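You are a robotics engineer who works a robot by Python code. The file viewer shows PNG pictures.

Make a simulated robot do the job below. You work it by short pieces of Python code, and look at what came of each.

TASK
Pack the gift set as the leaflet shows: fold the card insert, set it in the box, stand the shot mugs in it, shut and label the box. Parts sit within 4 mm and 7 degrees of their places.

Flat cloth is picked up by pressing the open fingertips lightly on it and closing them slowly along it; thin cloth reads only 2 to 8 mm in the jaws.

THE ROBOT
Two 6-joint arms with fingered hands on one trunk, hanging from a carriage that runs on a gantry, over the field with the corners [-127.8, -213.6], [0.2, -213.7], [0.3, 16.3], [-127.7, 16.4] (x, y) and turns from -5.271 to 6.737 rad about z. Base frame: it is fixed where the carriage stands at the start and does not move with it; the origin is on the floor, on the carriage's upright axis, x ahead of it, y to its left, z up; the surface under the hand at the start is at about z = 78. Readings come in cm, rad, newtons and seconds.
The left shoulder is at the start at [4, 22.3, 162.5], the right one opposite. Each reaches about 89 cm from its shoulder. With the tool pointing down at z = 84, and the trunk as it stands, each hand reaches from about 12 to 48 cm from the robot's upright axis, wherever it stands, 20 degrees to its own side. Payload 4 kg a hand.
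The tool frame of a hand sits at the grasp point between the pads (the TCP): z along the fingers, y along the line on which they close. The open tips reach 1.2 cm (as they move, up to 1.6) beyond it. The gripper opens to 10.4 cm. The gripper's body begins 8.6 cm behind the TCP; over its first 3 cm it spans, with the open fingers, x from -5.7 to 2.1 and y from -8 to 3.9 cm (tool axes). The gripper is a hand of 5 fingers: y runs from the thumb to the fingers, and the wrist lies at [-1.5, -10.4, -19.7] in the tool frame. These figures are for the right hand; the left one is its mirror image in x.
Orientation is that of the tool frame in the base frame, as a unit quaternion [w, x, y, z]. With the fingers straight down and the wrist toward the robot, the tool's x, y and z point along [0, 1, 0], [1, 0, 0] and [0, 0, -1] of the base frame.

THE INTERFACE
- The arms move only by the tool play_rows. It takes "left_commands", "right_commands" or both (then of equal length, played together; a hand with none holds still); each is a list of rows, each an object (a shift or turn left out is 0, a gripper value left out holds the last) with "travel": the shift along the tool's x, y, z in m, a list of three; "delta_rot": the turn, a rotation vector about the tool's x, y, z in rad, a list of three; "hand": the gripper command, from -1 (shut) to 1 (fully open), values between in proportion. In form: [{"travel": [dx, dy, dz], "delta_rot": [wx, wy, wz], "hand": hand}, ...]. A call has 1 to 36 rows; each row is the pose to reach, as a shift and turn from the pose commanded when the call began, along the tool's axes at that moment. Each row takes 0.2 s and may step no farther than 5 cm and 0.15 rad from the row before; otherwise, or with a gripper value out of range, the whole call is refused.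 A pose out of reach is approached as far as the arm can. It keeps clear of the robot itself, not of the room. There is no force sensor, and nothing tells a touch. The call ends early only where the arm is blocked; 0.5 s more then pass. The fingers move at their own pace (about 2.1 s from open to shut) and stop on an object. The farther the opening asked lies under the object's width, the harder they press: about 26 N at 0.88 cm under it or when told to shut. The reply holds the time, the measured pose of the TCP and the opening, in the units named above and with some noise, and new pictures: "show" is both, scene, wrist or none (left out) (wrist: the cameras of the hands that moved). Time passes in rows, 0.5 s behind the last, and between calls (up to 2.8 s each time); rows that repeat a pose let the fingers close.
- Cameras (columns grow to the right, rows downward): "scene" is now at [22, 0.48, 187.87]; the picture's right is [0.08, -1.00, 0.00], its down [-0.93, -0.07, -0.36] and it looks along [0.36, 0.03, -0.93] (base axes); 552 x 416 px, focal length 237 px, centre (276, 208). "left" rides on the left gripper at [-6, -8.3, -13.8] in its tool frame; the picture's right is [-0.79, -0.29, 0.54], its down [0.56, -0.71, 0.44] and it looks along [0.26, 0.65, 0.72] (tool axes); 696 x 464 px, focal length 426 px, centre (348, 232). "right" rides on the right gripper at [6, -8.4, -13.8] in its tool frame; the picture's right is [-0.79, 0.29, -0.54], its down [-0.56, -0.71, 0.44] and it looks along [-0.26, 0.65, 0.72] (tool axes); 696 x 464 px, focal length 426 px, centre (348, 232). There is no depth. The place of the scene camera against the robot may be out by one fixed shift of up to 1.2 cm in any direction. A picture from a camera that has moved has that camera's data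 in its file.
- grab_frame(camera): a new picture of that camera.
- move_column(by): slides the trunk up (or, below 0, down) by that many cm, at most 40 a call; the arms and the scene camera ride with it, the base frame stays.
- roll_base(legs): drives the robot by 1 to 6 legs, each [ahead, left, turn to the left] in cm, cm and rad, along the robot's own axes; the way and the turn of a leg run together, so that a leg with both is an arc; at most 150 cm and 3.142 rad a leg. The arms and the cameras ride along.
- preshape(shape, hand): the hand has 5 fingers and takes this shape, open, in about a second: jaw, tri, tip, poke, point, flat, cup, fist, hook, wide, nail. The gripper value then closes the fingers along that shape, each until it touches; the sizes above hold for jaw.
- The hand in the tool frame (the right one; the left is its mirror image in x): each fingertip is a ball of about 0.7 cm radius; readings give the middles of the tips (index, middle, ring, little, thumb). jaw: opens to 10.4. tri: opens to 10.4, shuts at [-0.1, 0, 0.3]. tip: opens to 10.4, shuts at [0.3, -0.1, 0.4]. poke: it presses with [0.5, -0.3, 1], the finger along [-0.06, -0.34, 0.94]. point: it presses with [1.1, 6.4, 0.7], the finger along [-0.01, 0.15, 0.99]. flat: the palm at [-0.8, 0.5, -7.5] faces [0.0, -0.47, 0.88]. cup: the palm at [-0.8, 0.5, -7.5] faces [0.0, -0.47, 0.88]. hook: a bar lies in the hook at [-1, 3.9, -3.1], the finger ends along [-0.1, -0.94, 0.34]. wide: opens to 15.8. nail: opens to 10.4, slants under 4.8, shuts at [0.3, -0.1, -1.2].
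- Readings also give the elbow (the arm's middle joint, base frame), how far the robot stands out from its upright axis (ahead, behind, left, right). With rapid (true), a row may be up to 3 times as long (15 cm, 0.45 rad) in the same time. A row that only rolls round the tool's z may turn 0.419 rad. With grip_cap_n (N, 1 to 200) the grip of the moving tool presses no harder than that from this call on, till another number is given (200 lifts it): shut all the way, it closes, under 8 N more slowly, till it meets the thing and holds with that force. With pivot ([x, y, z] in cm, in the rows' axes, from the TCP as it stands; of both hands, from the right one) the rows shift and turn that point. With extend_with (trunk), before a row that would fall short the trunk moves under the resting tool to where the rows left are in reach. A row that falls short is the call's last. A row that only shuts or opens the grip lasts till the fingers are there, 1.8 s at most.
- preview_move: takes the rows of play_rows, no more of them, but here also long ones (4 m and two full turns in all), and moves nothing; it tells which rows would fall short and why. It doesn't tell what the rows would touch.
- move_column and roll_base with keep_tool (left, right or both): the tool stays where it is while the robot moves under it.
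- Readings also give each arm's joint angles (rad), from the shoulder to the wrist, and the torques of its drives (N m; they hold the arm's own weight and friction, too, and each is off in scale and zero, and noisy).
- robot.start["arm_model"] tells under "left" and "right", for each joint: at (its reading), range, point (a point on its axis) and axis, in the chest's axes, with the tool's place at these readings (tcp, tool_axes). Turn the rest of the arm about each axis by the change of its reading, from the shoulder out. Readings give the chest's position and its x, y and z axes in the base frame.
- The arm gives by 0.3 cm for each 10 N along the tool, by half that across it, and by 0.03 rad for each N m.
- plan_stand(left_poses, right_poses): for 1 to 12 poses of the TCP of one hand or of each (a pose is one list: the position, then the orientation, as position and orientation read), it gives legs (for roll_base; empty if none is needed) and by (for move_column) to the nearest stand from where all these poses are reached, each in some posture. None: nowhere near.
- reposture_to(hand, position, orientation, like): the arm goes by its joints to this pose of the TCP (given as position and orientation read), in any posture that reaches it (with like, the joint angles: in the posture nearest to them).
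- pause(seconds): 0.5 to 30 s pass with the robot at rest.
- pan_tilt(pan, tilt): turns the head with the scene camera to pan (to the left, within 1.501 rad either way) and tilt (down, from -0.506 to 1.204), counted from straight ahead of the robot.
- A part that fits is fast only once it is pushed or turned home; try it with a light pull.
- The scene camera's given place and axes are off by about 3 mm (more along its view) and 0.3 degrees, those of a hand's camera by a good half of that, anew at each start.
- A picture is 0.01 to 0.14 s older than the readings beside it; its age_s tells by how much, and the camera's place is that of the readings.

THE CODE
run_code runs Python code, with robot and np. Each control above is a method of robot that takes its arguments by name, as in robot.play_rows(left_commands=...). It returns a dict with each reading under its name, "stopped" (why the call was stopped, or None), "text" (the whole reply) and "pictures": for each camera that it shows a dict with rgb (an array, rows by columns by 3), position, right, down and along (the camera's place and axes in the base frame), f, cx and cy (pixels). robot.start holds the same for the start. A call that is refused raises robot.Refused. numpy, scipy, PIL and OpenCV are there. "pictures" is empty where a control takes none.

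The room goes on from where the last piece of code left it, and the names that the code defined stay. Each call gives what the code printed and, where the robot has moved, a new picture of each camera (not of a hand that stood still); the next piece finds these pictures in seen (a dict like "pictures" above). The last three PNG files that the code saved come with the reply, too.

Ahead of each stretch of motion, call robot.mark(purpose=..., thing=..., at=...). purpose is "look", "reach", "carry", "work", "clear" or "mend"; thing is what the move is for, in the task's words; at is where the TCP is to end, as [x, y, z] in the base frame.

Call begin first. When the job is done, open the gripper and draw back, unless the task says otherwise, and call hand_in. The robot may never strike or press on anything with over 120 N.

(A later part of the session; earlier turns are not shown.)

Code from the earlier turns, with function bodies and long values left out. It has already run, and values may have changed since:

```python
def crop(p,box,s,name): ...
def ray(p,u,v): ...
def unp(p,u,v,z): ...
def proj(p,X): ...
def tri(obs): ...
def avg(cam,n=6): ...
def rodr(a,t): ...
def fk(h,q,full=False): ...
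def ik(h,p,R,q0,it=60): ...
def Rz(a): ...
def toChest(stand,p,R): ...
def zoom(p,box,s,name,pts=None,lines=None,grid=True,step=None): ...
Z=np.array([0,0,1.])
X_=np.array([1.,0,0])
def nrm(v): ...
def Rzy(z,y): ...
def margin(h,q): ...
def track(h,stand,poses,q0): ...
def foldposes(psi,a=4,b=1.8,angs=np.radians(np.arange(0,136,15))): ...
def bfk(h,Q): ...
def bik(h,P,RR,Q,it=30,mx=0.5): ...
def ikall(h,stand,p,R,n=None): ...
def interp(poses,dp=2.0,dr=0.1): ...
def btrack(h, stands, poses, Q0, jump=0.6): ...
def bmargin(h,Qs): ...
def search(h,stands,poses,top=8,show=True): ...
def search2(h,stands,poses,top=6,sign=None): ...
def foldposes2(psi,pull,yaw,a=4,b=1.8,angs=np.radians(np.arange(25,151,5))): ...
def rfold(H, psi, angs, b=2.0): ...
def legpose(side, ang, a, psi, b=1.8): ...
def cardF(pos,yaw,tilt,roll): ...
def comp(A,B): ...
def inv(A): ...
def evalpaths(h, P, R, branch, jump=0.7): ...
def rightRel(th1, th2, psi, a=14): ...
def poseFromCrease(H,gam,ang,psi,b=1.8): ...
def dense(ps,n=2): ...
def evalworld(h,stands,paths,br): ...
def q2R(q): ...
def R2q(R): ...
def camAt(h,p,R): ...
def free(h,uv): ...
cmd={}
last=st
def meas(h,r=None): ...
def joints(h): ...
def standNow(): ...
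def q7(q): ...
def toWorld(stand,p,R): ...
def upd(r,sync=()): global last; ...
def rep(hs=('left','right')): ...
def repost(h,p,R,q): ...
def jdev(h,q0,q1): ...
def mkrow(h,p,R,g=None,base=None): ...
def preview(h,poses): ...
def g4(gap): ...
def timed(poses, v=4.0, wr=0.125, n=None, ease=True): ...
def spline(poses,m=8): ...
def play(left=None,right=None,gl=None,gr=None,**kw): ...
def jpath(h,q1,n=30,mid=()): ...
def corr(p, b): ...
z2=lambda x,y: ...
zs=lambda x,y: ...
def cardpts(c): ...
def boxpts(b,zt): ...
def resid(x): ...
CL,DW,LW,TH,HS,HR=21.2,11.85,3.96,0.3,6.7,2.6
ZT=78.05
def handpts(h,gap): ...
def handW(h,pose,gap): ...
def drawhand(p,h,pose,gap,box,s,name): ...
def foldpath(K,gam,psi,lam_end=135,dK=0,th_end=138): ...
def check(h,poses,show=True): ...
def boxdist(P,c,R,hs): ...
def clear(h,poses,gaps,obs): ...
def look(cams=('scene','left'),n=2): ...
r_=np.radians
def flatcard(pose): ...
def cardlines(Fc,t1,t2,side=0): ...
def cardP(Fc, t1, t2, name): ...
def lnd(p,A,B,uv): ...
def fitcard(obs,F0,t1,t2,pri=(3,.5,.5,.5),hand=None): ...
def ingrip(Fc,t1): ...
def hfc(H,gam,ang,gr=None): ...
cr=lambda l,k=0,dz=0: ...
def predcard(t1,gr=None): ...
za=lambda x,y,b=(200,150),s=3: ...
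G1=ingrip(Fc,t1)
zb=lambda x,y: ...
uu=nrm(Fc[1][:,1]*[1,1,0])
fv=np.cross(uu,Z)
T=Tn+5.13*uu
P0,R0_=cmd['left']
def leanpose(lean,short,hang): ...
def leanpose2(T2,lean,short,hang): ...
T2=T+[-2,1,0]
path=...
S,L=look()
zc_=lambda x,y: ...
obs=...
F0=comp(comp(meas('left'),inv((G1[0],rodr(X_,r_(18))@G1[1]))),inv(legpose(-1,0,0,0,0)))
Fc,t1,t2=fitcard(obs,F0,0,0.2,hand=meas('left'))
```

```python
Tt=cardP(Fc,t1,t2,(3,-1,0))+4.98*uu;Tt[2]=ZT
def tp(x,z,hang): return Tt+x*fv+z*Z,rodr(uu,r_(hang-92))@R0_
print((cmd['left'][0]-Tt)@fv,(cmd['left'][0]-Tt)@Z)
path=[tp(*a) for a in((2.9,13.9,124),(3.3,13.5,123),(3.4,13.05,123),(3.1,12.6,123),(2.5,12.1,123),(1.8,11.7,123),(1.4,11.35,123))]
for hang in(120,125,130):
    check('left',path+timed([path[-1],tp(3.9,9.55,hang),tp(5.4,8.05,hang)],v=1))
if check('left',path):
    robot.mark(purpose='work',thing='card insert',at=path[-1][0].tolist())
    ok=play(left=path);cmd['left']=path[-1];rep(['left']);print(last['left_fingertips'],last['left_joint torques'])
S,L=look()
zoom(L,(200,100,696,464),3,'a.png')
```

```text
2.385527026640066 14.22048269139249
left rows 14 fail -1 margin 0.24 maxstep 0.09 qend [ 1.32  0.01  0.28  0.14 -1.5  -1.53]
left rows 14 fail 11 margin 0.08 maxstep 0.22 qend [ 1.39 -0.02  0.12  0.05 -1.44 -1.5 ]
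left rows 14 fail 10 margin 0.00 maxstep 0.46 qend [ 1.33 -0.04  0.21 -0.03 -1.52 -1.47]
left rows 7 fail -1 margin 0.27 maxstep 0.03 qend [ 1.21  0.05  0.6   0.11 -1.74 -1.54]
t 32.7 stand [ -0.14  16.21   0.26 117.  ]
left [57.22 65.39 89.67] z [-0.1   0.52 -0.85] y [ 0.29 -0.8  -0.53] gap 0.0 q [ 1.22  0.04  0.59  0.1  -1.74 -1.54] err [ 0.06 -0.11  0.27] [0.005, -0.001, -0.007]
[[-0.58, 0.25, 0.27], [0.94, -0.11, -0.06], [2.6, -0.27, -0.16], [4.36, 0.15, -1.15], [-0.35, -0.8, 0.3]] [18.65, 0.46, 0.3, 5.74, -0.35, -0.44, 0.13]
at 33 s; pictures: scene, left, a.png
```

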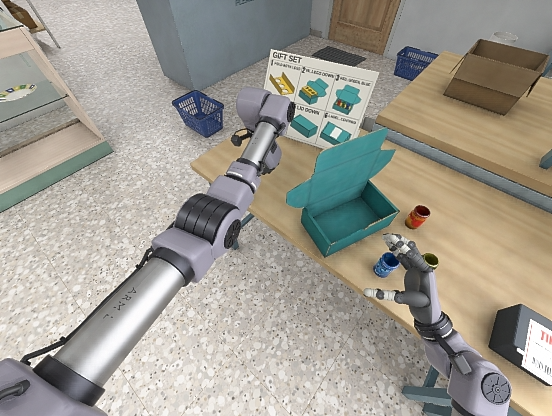

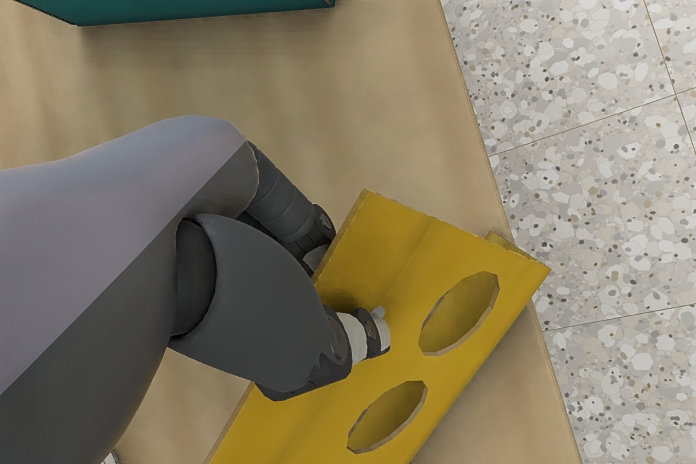

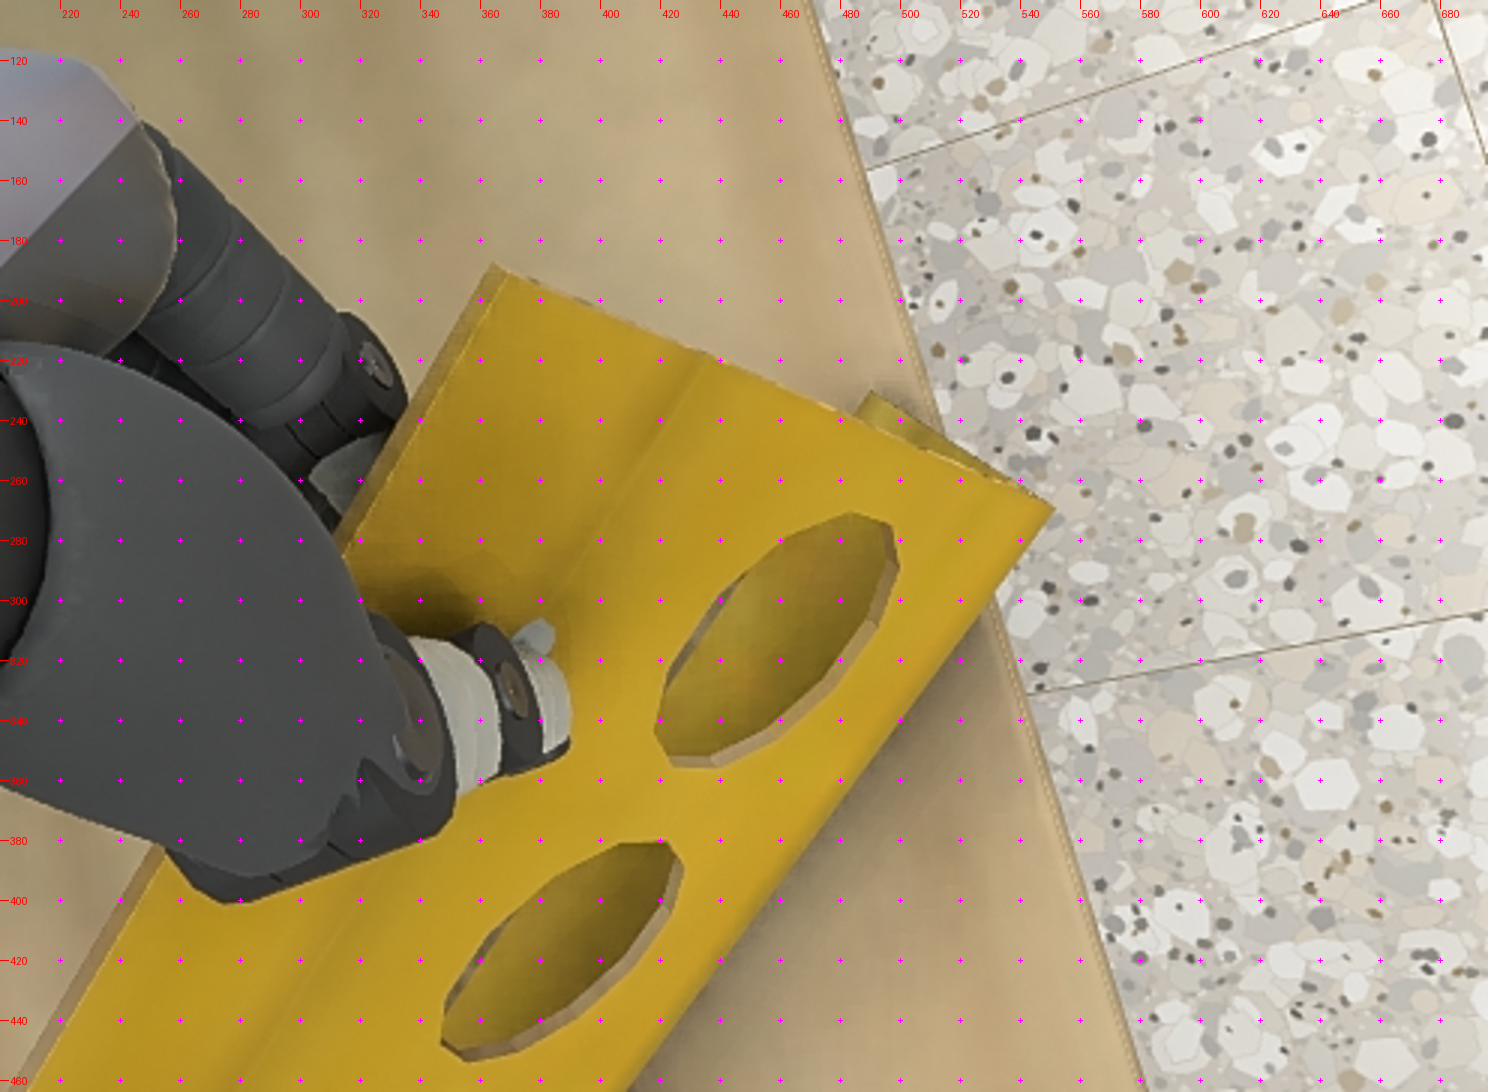

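```python
obs=[(L,(0,-1,-1),zc_(508,279)),(L,(0,-1,1),zc_(494,262)),(L,(1,-1,-1),zc_(706,356)),(L,(3,-1,1),zc_(872,391)),(L,(2,-1,-1),(2,1,-1),zc_(628,1088)),(L,(0,-1,-1),(0,1,-1),zc_(30,1088)),
 (L,(1,-1,-1),(2,-1,-1),zc_(850,419)),(L,(2,-1,-1),zc_(1055,509))]
obs+=[(L,'ring',('h',-1,-1),zc_(*uv)) for uv in((850,512),(893,527),(900,568),(881,628),(837,690),(777,740),(715,768),(670,766),(653,730),(667,668),(712,598),(785,536))]
obs+=[(L,'ring',('h',0,-1),zc_(*uv)) for uv in((668,841),(684,866),(673,916),(634,972),(574,1022),(513,1054),(465,1062),(440,1042),(446,992),(483,930),(620,843))]
F0=comp(comp(meas('left'),inv(G1)),inv(legpose(-1,0,0,0,0)))
Fc,t1,t2=fitcard(obs,F0,0,1.9,hand=meas('left'));G2=ingrip(Fc,t1)
print('tips',cardP(Fc,t1,t2,(3,-1,0)),cardP(Fc,t1,t2,(3,1,0)),'knee',cardP(Fc,t1,t2,(2,-1,0)),'u',Fc[1][:,1],'lean',np.degrees(np.arctan2(-Fc[1][2,0],Fc[1][:,0]@fv)))
zoom(L,(200,150,696,464),3,'a.png',lines=cardlines(Fc,t1,t2,-1),grid=False)
```

```text
res [ 0.5 -0.7 -0.7  0.2 -0.3 -0.6 -0.1 -0.1  1.1  0.4  0.5  2.5  0.3  0.5  0.6  0.2  0.5  0.5 -0.3 -0.5  0.2 -0.1  0.2  0.7  0.6  0.5  0.1  0.5  1.2  0.3  0.1
  0.3 -0.   0.2  1.8  0.3 -0.7] angles [ -5.91 111.79] +- [1.08 9.35]
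tcp in leg frame (along, normal, from edge) [ 5.04 -0.04  3.75] rotvec deg [ 7.72 14.52 18.59]
tips [52.14 63.52 78.62] [68.16 77.41 78.58] knee [49.57 66.48 79.14] u [ 0.76  0.66 -0.  ] lean 119.27109869329392
at 33 s; pictures: a.png
```

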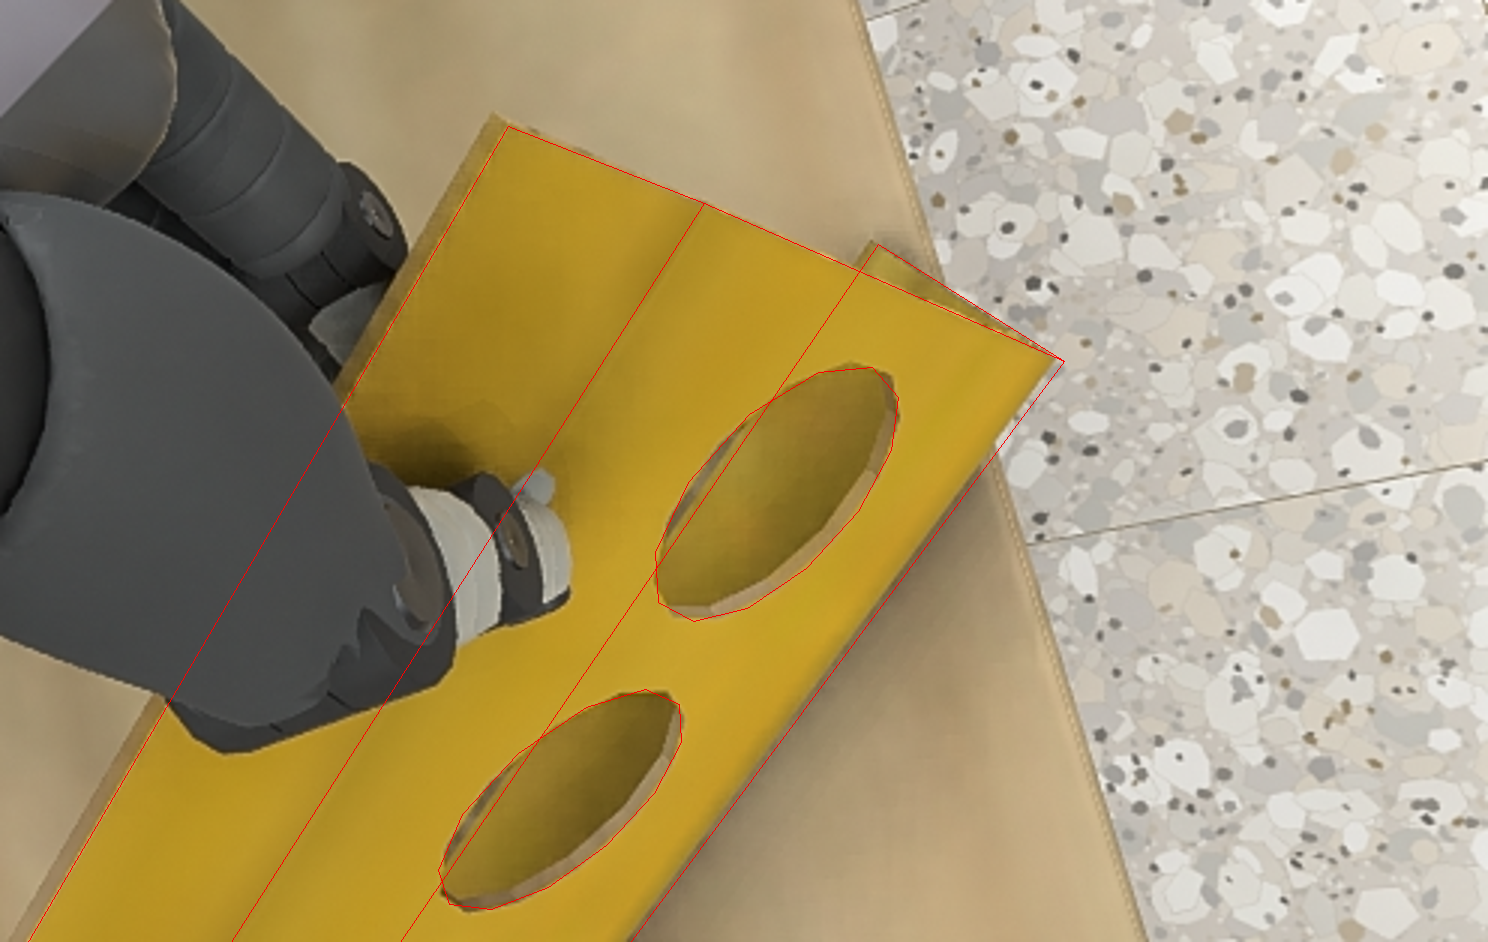

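```python
Fpress=(Fc,t1,t2)
path=timed(spline([cmd['left'],tp(-0.3,12.7,108),tp(-2.5,13.3,86)]),v=1.2,wr=0.11)
if check('left',path):
    robot.mark(purpose='work',thing='card insert',at=path[-1][0].tolist())
    ok=play(left=path);rep(['left']);print(last['left_fingertips'],last['left_joint torques'])
S,L=look(n=3)
zoom(L,(200,100,696,464),3,'a.png');zoom(S,(200,120,300,220),10,'b.png')
```

```text
left rows 8 fail -1 margin 0.17 maxstep 0.15 qend [ 0.97  0.4   1.07  0.99 -1.76 -1.46]
t 34.7 stand [ -0.18  16.21   0.26 117.  ]
left [54.54 68.35 91.32] z [ 0.27  0.06 -0.96] y [ 0.4  -0.92  0.06] gap 0.0 q [ 0.96  0.4   1.08  0.99 -1.77 -1.45] err [-0.13 -0.15 -0.03] [0.003, 0.006, -0.002]
[[-0.58, 0.25, 0.27], [0.87, 0.0, -0.01], [2.68, -0.18, -0.13], [4.36, 0.15, -1.15], [-0.19, -0.67, 0.24]] [17.96, 3.94, 0.36, 6.08, 0.19, 0.18, 0.03]
at 35 s; pictures: scene, left, a.png, b.png
```

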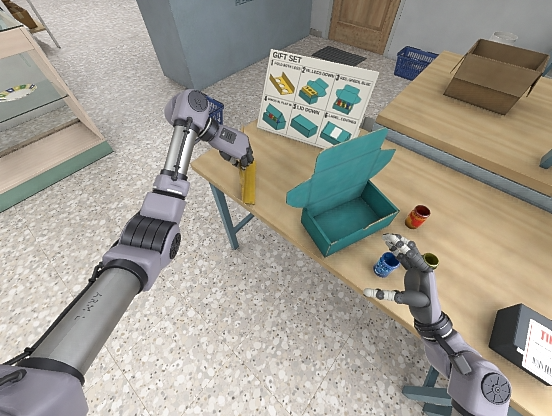

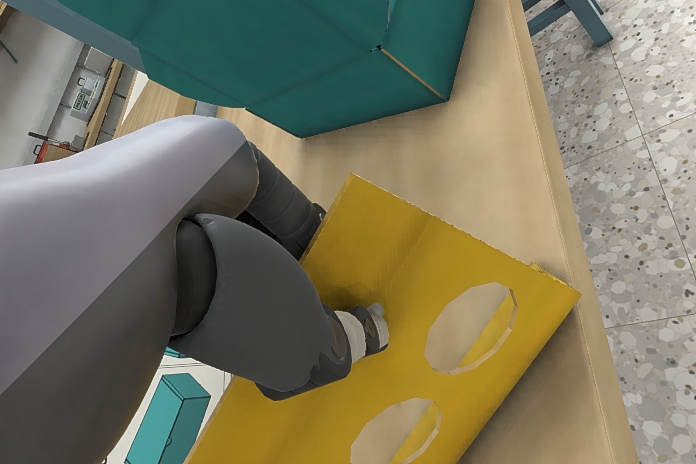

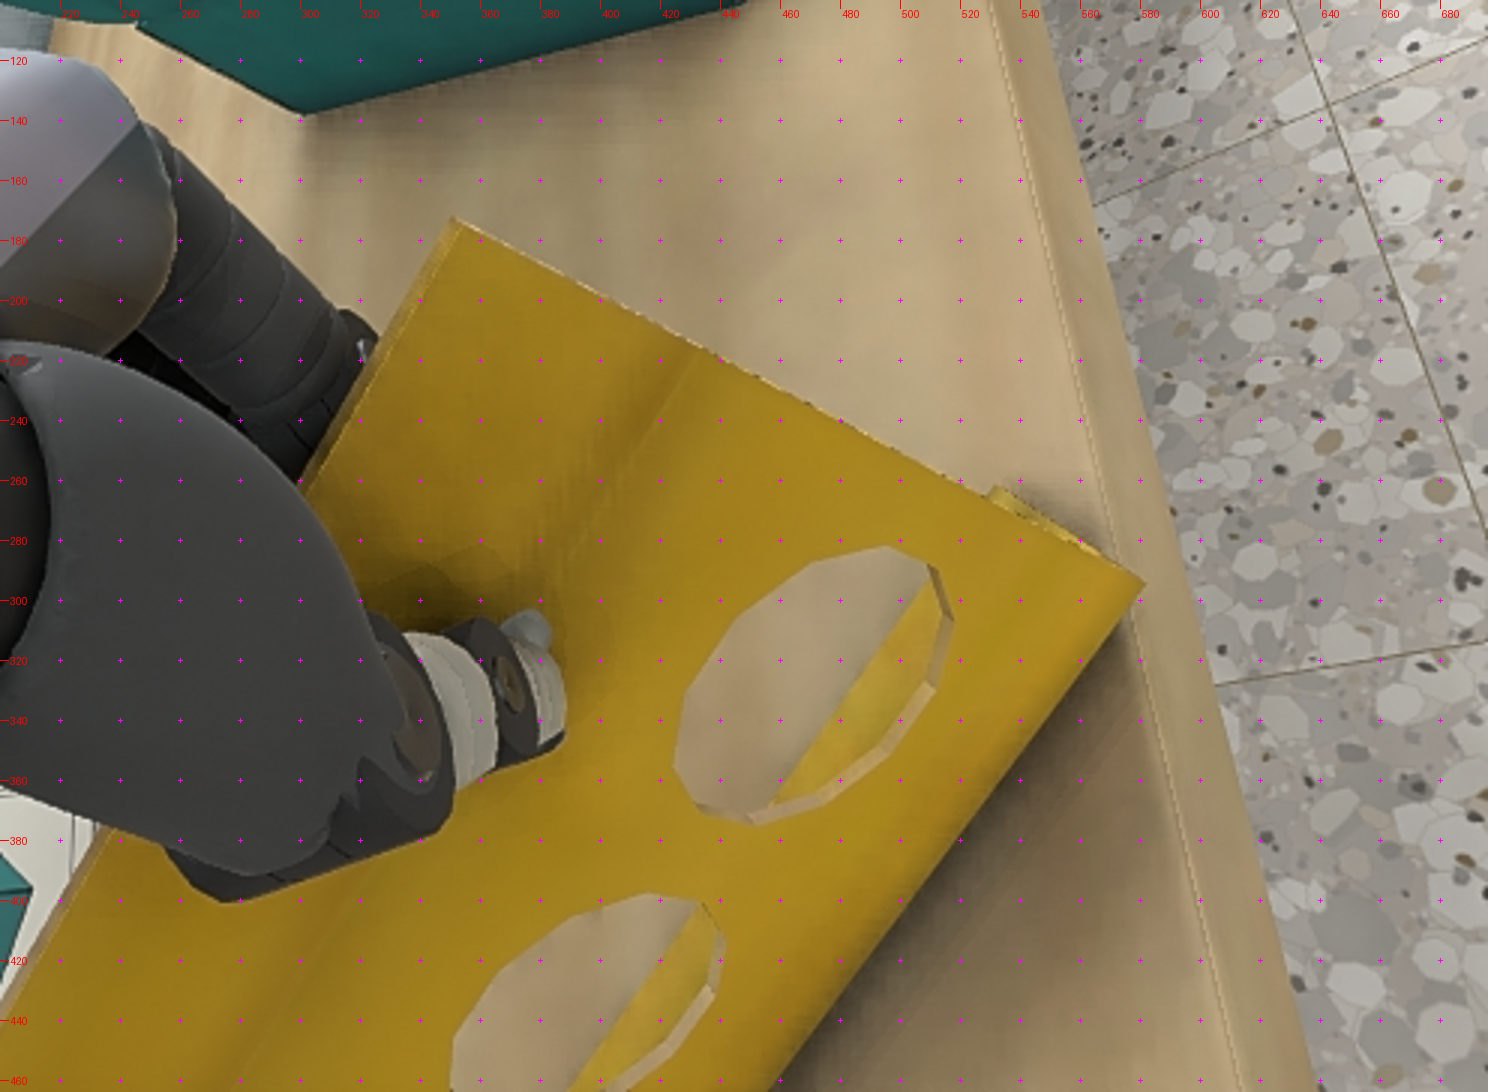

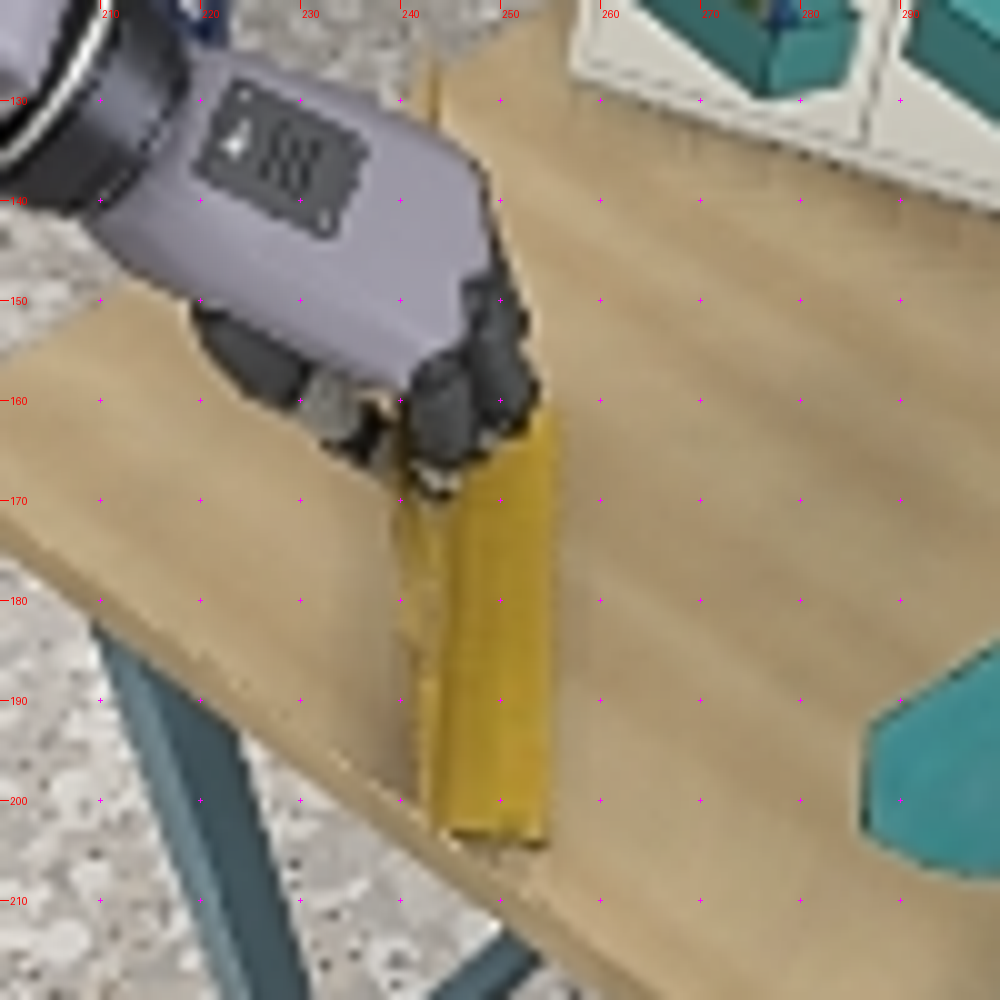

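```python
obs=[(L,(0,-1,-1),zc_(460,223)),(L,(1,-1,-1),zc_(700,348)),(L,(3,-1,1),zc_(998,486)),(L,(2,-1,-1),(2,1,-1),zc_(770,1088)),(L,(0,-1,-1),(0,1,-1),zc_(2,1020)),
 (L,(1,-1,-1),(2,-1,-1),zc_(900,452)),(L,(2,-1,-1),zc_(1146,583)),(L,(3,-1,1),(3,1,1),zc_(850,693)),(L,(3,-1,1),(3,1,1),zc_(630,1005)),(S,(3,-1,0),(254.8,204.3)),(S,(2,-1,-1),(242.7,203)),(S,(3,-1,0),(3,1,0),(255.7,165)),(S,(0,1,0),(243.3,126))]
obs+=[(L,'ring',('h',-1,-1),zc_(*uv)) for uv in((888,545),(938,566),(955,620),(937,690),(890,758),(825,805),(757,826),(700,812),(673,765),(685,690),(735,615),(812,562))]
obs+=[(L,'ring',('h',0,-1),zc_(*uv)) for uv in((650,892),(702,902),(727,938),(715,993),(675,1050),(452,1042),(500,972),(572,917))]
F0=comp(comp(meas('left'),inv(G1)),inv(legpose(-1,0,0,0,0)))
Fc,t1,t2=fitcard(obs,F0,0,1.5,hand=meas('left'));G2=ingrip(Fc,t1)
print('tips',cardP(Fc,t1,t2,(3,-1,0)),cardP(Fc,t1,t2,(3,1,0)),'knee',cardP(Fc,t1,t2,(2,-1,0)),cardP(Fc,t1,t2,(2,1,0)),'u',Fc[1][:,1],'lean',np.degrees(np.arctan2(-Fc[1][2,0],Fc[1][:,0]@fv)))
zoom(L,(200,150,696,464),3,'a.png',lines=cardlines(Fc,t1,t2,-1),grid=False);zoom(S,(200,120,300,220),10,'b.png',lines=cardlines(Fc,t1,t2),grid=False)
```

```text
res [ 0.2 -0.1 -0.3 -0.5  0.  -0.7  0.8 -0.1 -0.   1.5  0.3  0.1  0.   0.3  0.8  0.8  0.7 -0.5 -0.  -1.7  0.8  1.   0.7  0.6  1.1  0.5  0.3  0.1  0.2  0.5  1.
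  0.6  0.3  0.3  0.5 -0.1 -0.1  0.3 -0.2  0.1  0. ] angles [-2.49 78.06] +- [1.32 1.44]
tcp in leg frame (along, normal, from edge) [ 5.01 -0.04  3.67] rotvec deg [-6.37 15.26 18.18]
tips [53.01 62.58 78.18] [68.7  76.83 78.18] knee [50.44 65.41 79.2 ] [66.13 79.67 79.2 ] u [0.74 0.67 0.  ] lean 92.99763774417318
at 35 s; pictures: a.png, b.png
```

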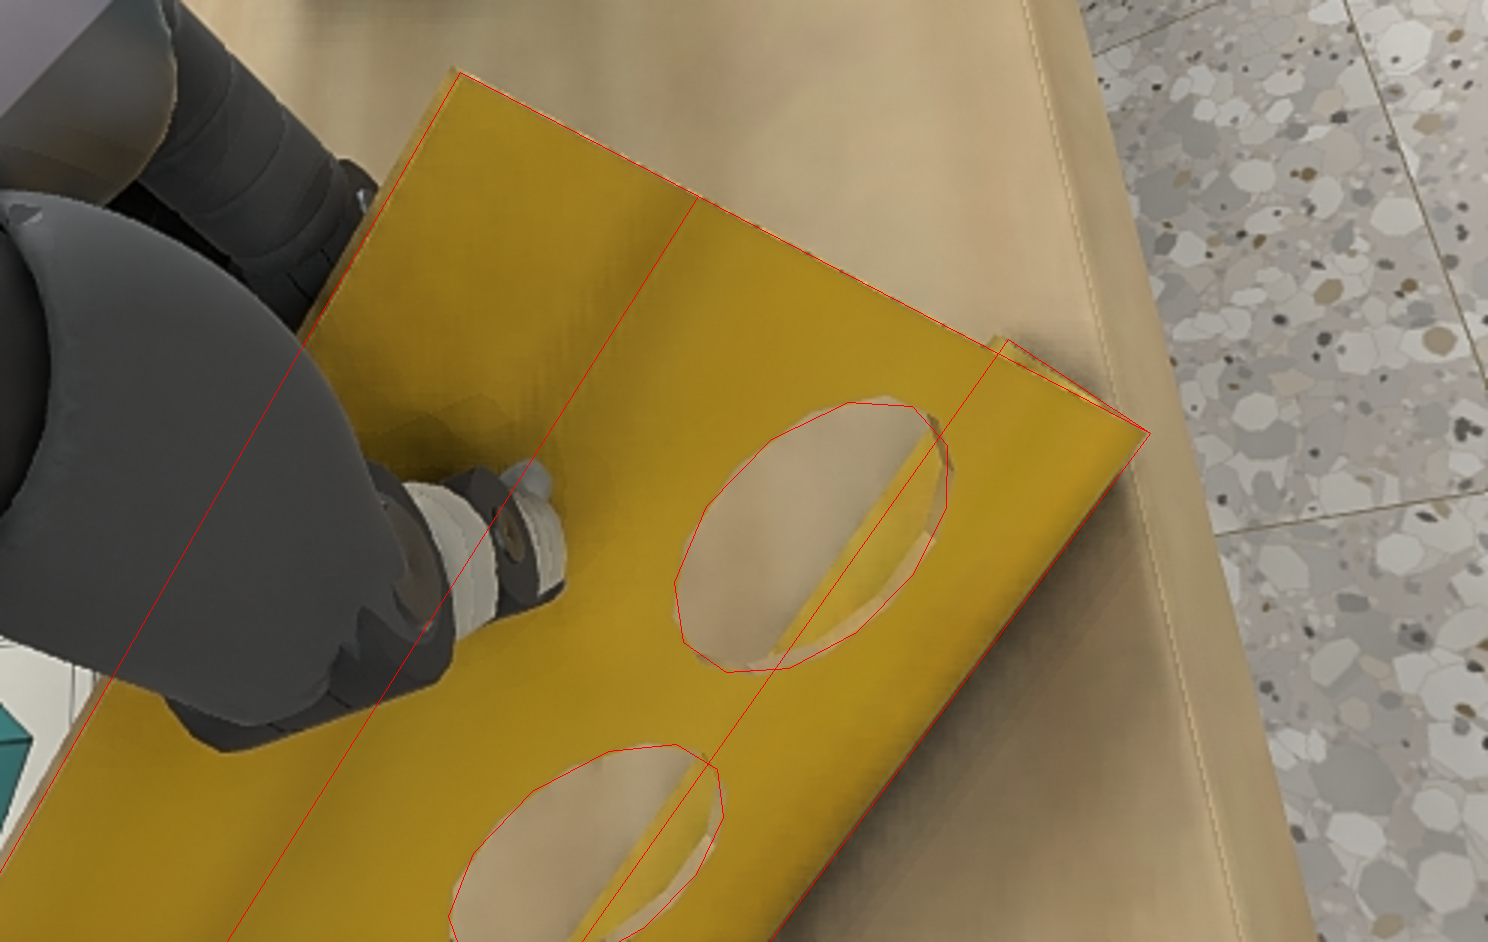

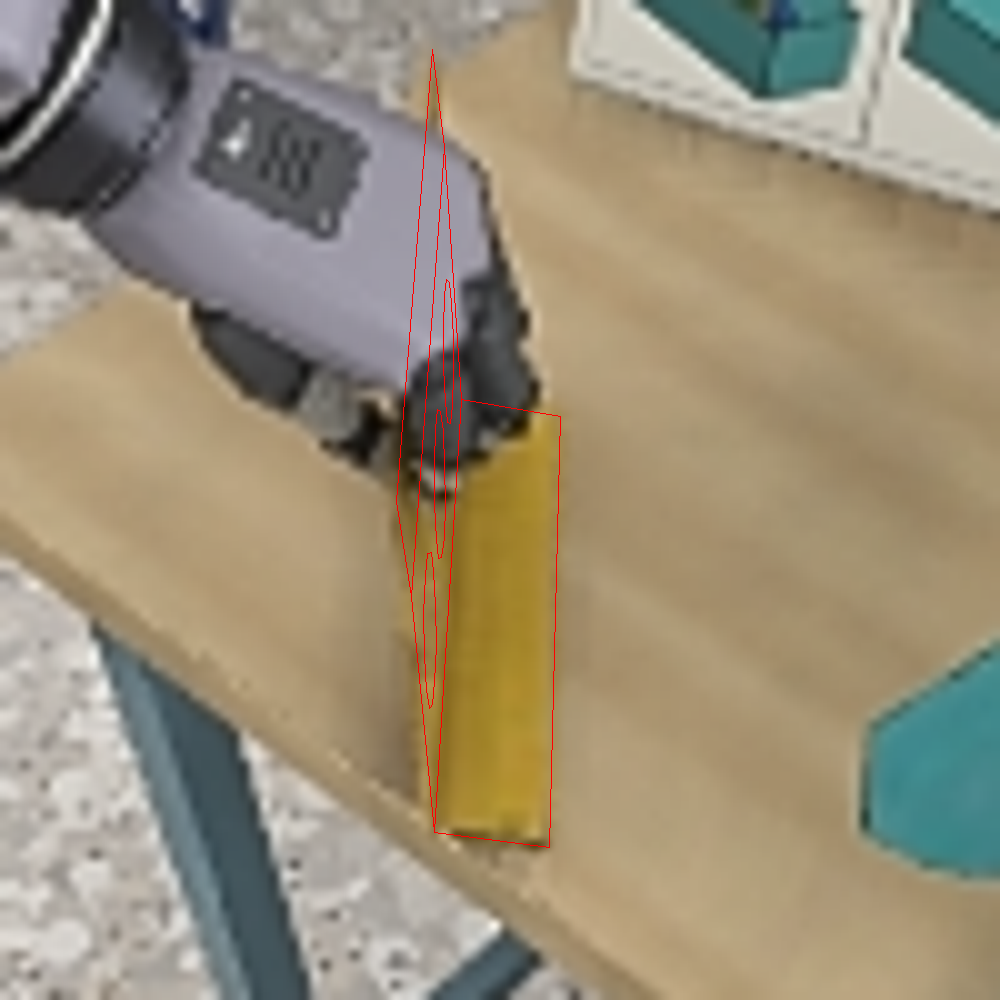

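```python
uu=nrm(Fc[1][:,1]*[1,1,0]+uu);fv=np.cross(uu,Z)
Tt=cardP(Fc,t1,t2,(3,-1,0))+5.0*uu;Tt[2]=ZT
print((cmd['left'][0]-Tt)@fv,(cmd['left'][0]-Tt)@Z,(cmd['left'][0]-Tt)@uu)
arc=lambda l,h,dz=-0.2:tp(-LW-12.1*np.cos(r_(l)),0.15+12.1*np.sin(r_(l))+dz,h)
p1=timed(spline([cmd['left'],arc(102,100,0.25),arc(116,112),arc(130,118,-0.3)]),v=1.1,wr=0.09)
if check('left',p1):
    robot.mark(purpose='work',thing='card insert',at=p1[-1][0].tolist())
    ok=play(left=p1);cmd['left']=p1[-1];rep(['left']);print(last['left_fingertips'],last['left_joint torques'])
S,L=look(n=2)
zoom(L,(200,100,696,464),3,'a.png')
```

```text
-3.383911998048959 13.299999999999997 0.1325477338836316
left rows 10 fail -1 margin 0.19 maxstep 0.13 qend [ 1.28  0.03  0.4   0.18 -1.58 -1.53]
t 37.1 stand [ -0.15  16.19   0.26 117.  ]
left [59.39 62.99 87.3 ] z [-0.07  0.46 -0.88] y [ 0.32 -0.83 -0.46] gap 0.0 q [ 1.27  0.03  0.43  0.17 -1.6  -1.52] err [0.1  0.01 0.13] [0.008, 0.003, 0.0]
[[-0.63, 0.22, 0.36], [0.87, 0.0, -0.01], [2.68, -0.18, -0.13], [4.36, 0.15, -1.15], [-0.19, -0.67, 0.24]] [20.42, -0.29, 0.27, 5.95, -0.4, -0.15, 0.08]
at 37 s; pictures: scene, left, a.png
```

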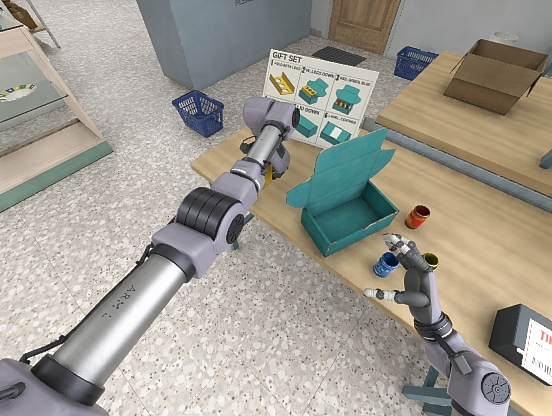

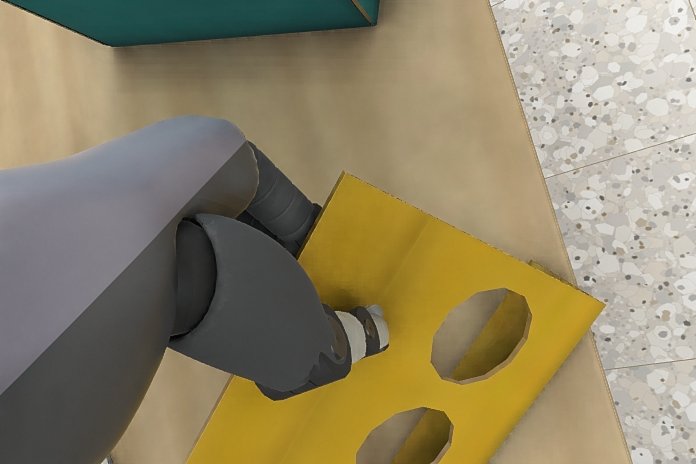

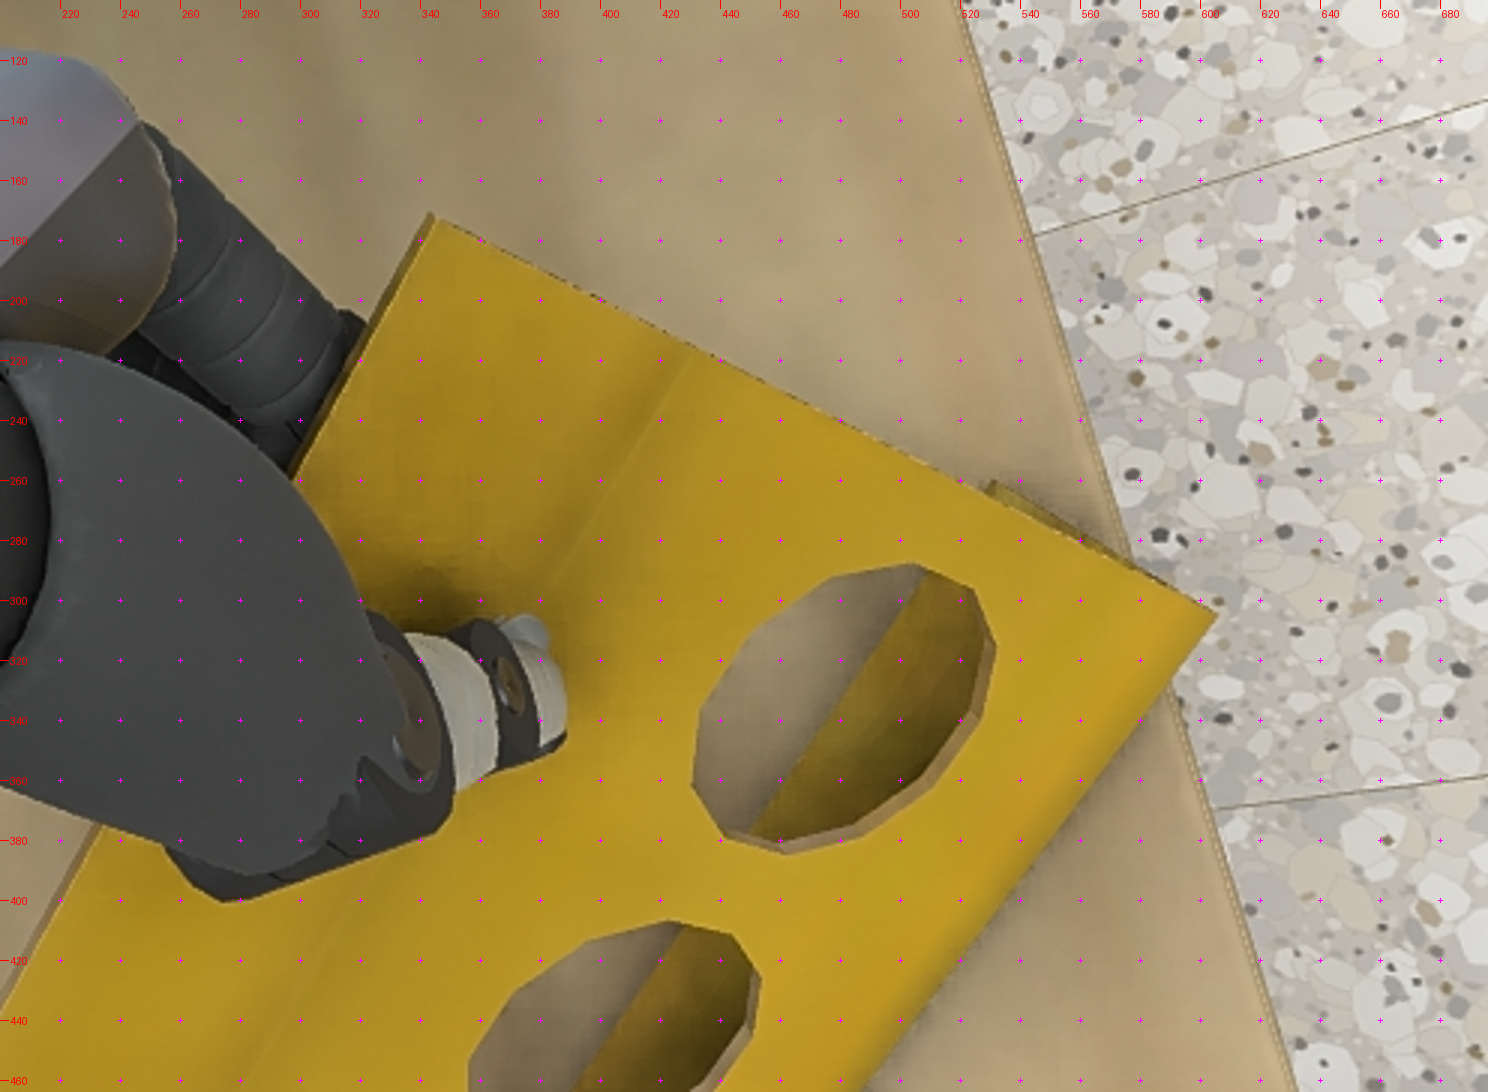

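```python
obs=[(L,(0,-1,-1),zc_(437,219)),(L,(1,-1,-1),zc_(697,348)),(L,(3,-1,1),zc_(993,481)),(L,(2,-1,-1),(2,1,-1),zc_(864,1088)),(L,(0,-1,-1),(0,1,-1),zc_(2,1010)),
 (L,(1,-1,-1),(2,-1,-1),zc_(900,452)),(L,(2,-1,-1),zc_(1218,615)),(L,(3,-1,1),(3,1,1),zc_(840,700)),(L,(3,-1,1),(3,1,1),zc_(625,1010))]
obs+=[(L,'ring',('h',-1,-1),zc_(*uv)) for uv in((913,563),(974,589),(997,647),(983,720),(933,790),(862,838),(787,855),(724,838),(692,785),(700,710),(750,635),(832,577))]
obs+=[(L,'ring',('h',0,-1),zc_(*uv)) for uv in((670,920),(732,933),(762,978),(755,1040),(468,1060),(515,990),(590,940))]
F0=comp(comp(meas('left'),inv(G2)),inv(legpose(-1,0,0,0,0)))
Fc,t1,t2=fitcard(obs,F0,0,2.2,hand=meas('left'));G3=ingrip(Fc,t1)
print('tips',cardP(Fc,t1,t2,(3,-1,0)),cardP(Fc,t1,t2,(3,1,0)),'knee',cardP(Fc,t1,t2,(2,-1,0)),cardP(Fc,t1,t2,(2,1,0)),'u',Fc[1][:,1],'lean',np.degrees(np.arctan2(-Fc[1][2,0],Fc[1][:,0]@fv)))
```

```text
res [ 0.3 -0.2 -0.4 -0.   0.1 -0.2  0.2 -0.1 -0.   0.9  0.3  0.4  0.6  0.5  0.8  0.6  0.9  0.9  0.6  0.3  0.5  0.3  0.3  0.2  0.5 -0.   0.3  0.2  1.2  0.7  0.3
 -0.   0.5] angles [ -2.9 130.2] +- [ 1.79 14.61]
tcp in leg frame (along, normal, from edge) [ 5.22 -0.02  3.72] rotvec deg [-11.95  17.29  17.37]
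tips [52.86 62.42 78.11] [68.47 76.76 78.17] knee [50.18 65.33 78.18] [65.79 79.68 78.24] u [0.74 0.68 0.  ] lean 131.29366523029282
at 37 s; pictures: none, as the robot has not moved
```

```python
Kn=cardP(Fc,t1,t2,(2,-1,0))+5.15*uu;Kn[2]=ZT+0.15
def arc(l,h,r=12.1): return Kn+r*(-np.cos(r_(l))*fv+np.sin(r_(l))*Z),rodr(uu,r_(h-92))@R0_
up=arc(89,90,12.25)
p1=timed(spline([cmd['left'],arc(110,105,12.2),up]),v=1.6,wr=0.12)
if check('left',p1):
    ok=play(left=p1);rep(['left'])
    up2=arc(89,90,14.3)
    robot.mark(purpose='mend',thing='card insert',at=up2[0].tolist())
    play(left=[up,arc(89,90,12.8),arc(89,90,13.7),up2],gl=g4(1.3));rep(['left']);print(last['left_fingertips'])
S,L=look(n=3)
zoom(L,(200,100,696,464),3,'a.png');zoom(S,(200,120,300,220),10,'b.png')
```

```text
left rows 8 fail -1 margin 0.19 maxstep 0.15 qend [ 0.96  0.39  1.09  0.92 -1.78 -1.46]
t 39.1 stand [ -0.12  16.24   0.26 116.96]
left [53.93 68.72 90.34] z [ 0.23  0.11 -0.97] y [ 0.4  -0.92 -0.01] gap 0.0 q [ 0.96  0.38  1.09  0.92 -1.79 -1.46] err [ 0.   -0.15 -0.11] [0.004, 0.007, -0.003]
t 41.6 stand [ -0.12  16.23   0.26 116.96]
left [54.03 68.82 92.39] z [ 0.23  0.11 -0.97] y [ 0.4  -0.92 -0.01] gap 1.42 q [ 0.99  0.38  1.1   0.92 -1.82 -1.43] err [ 0.13 -0.08 -0.11] [0.004, 0.007, -0.002]
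[[-0.7, 1.42, 0.43], [0.99, 1.33, 0.35], [2.72, 1.41, -0.02], [4.63, 1.44, -1.19], [-0.01, -1.54, 0.35]]
at 42 s; pictures: scene, left, a.png, b.png
```

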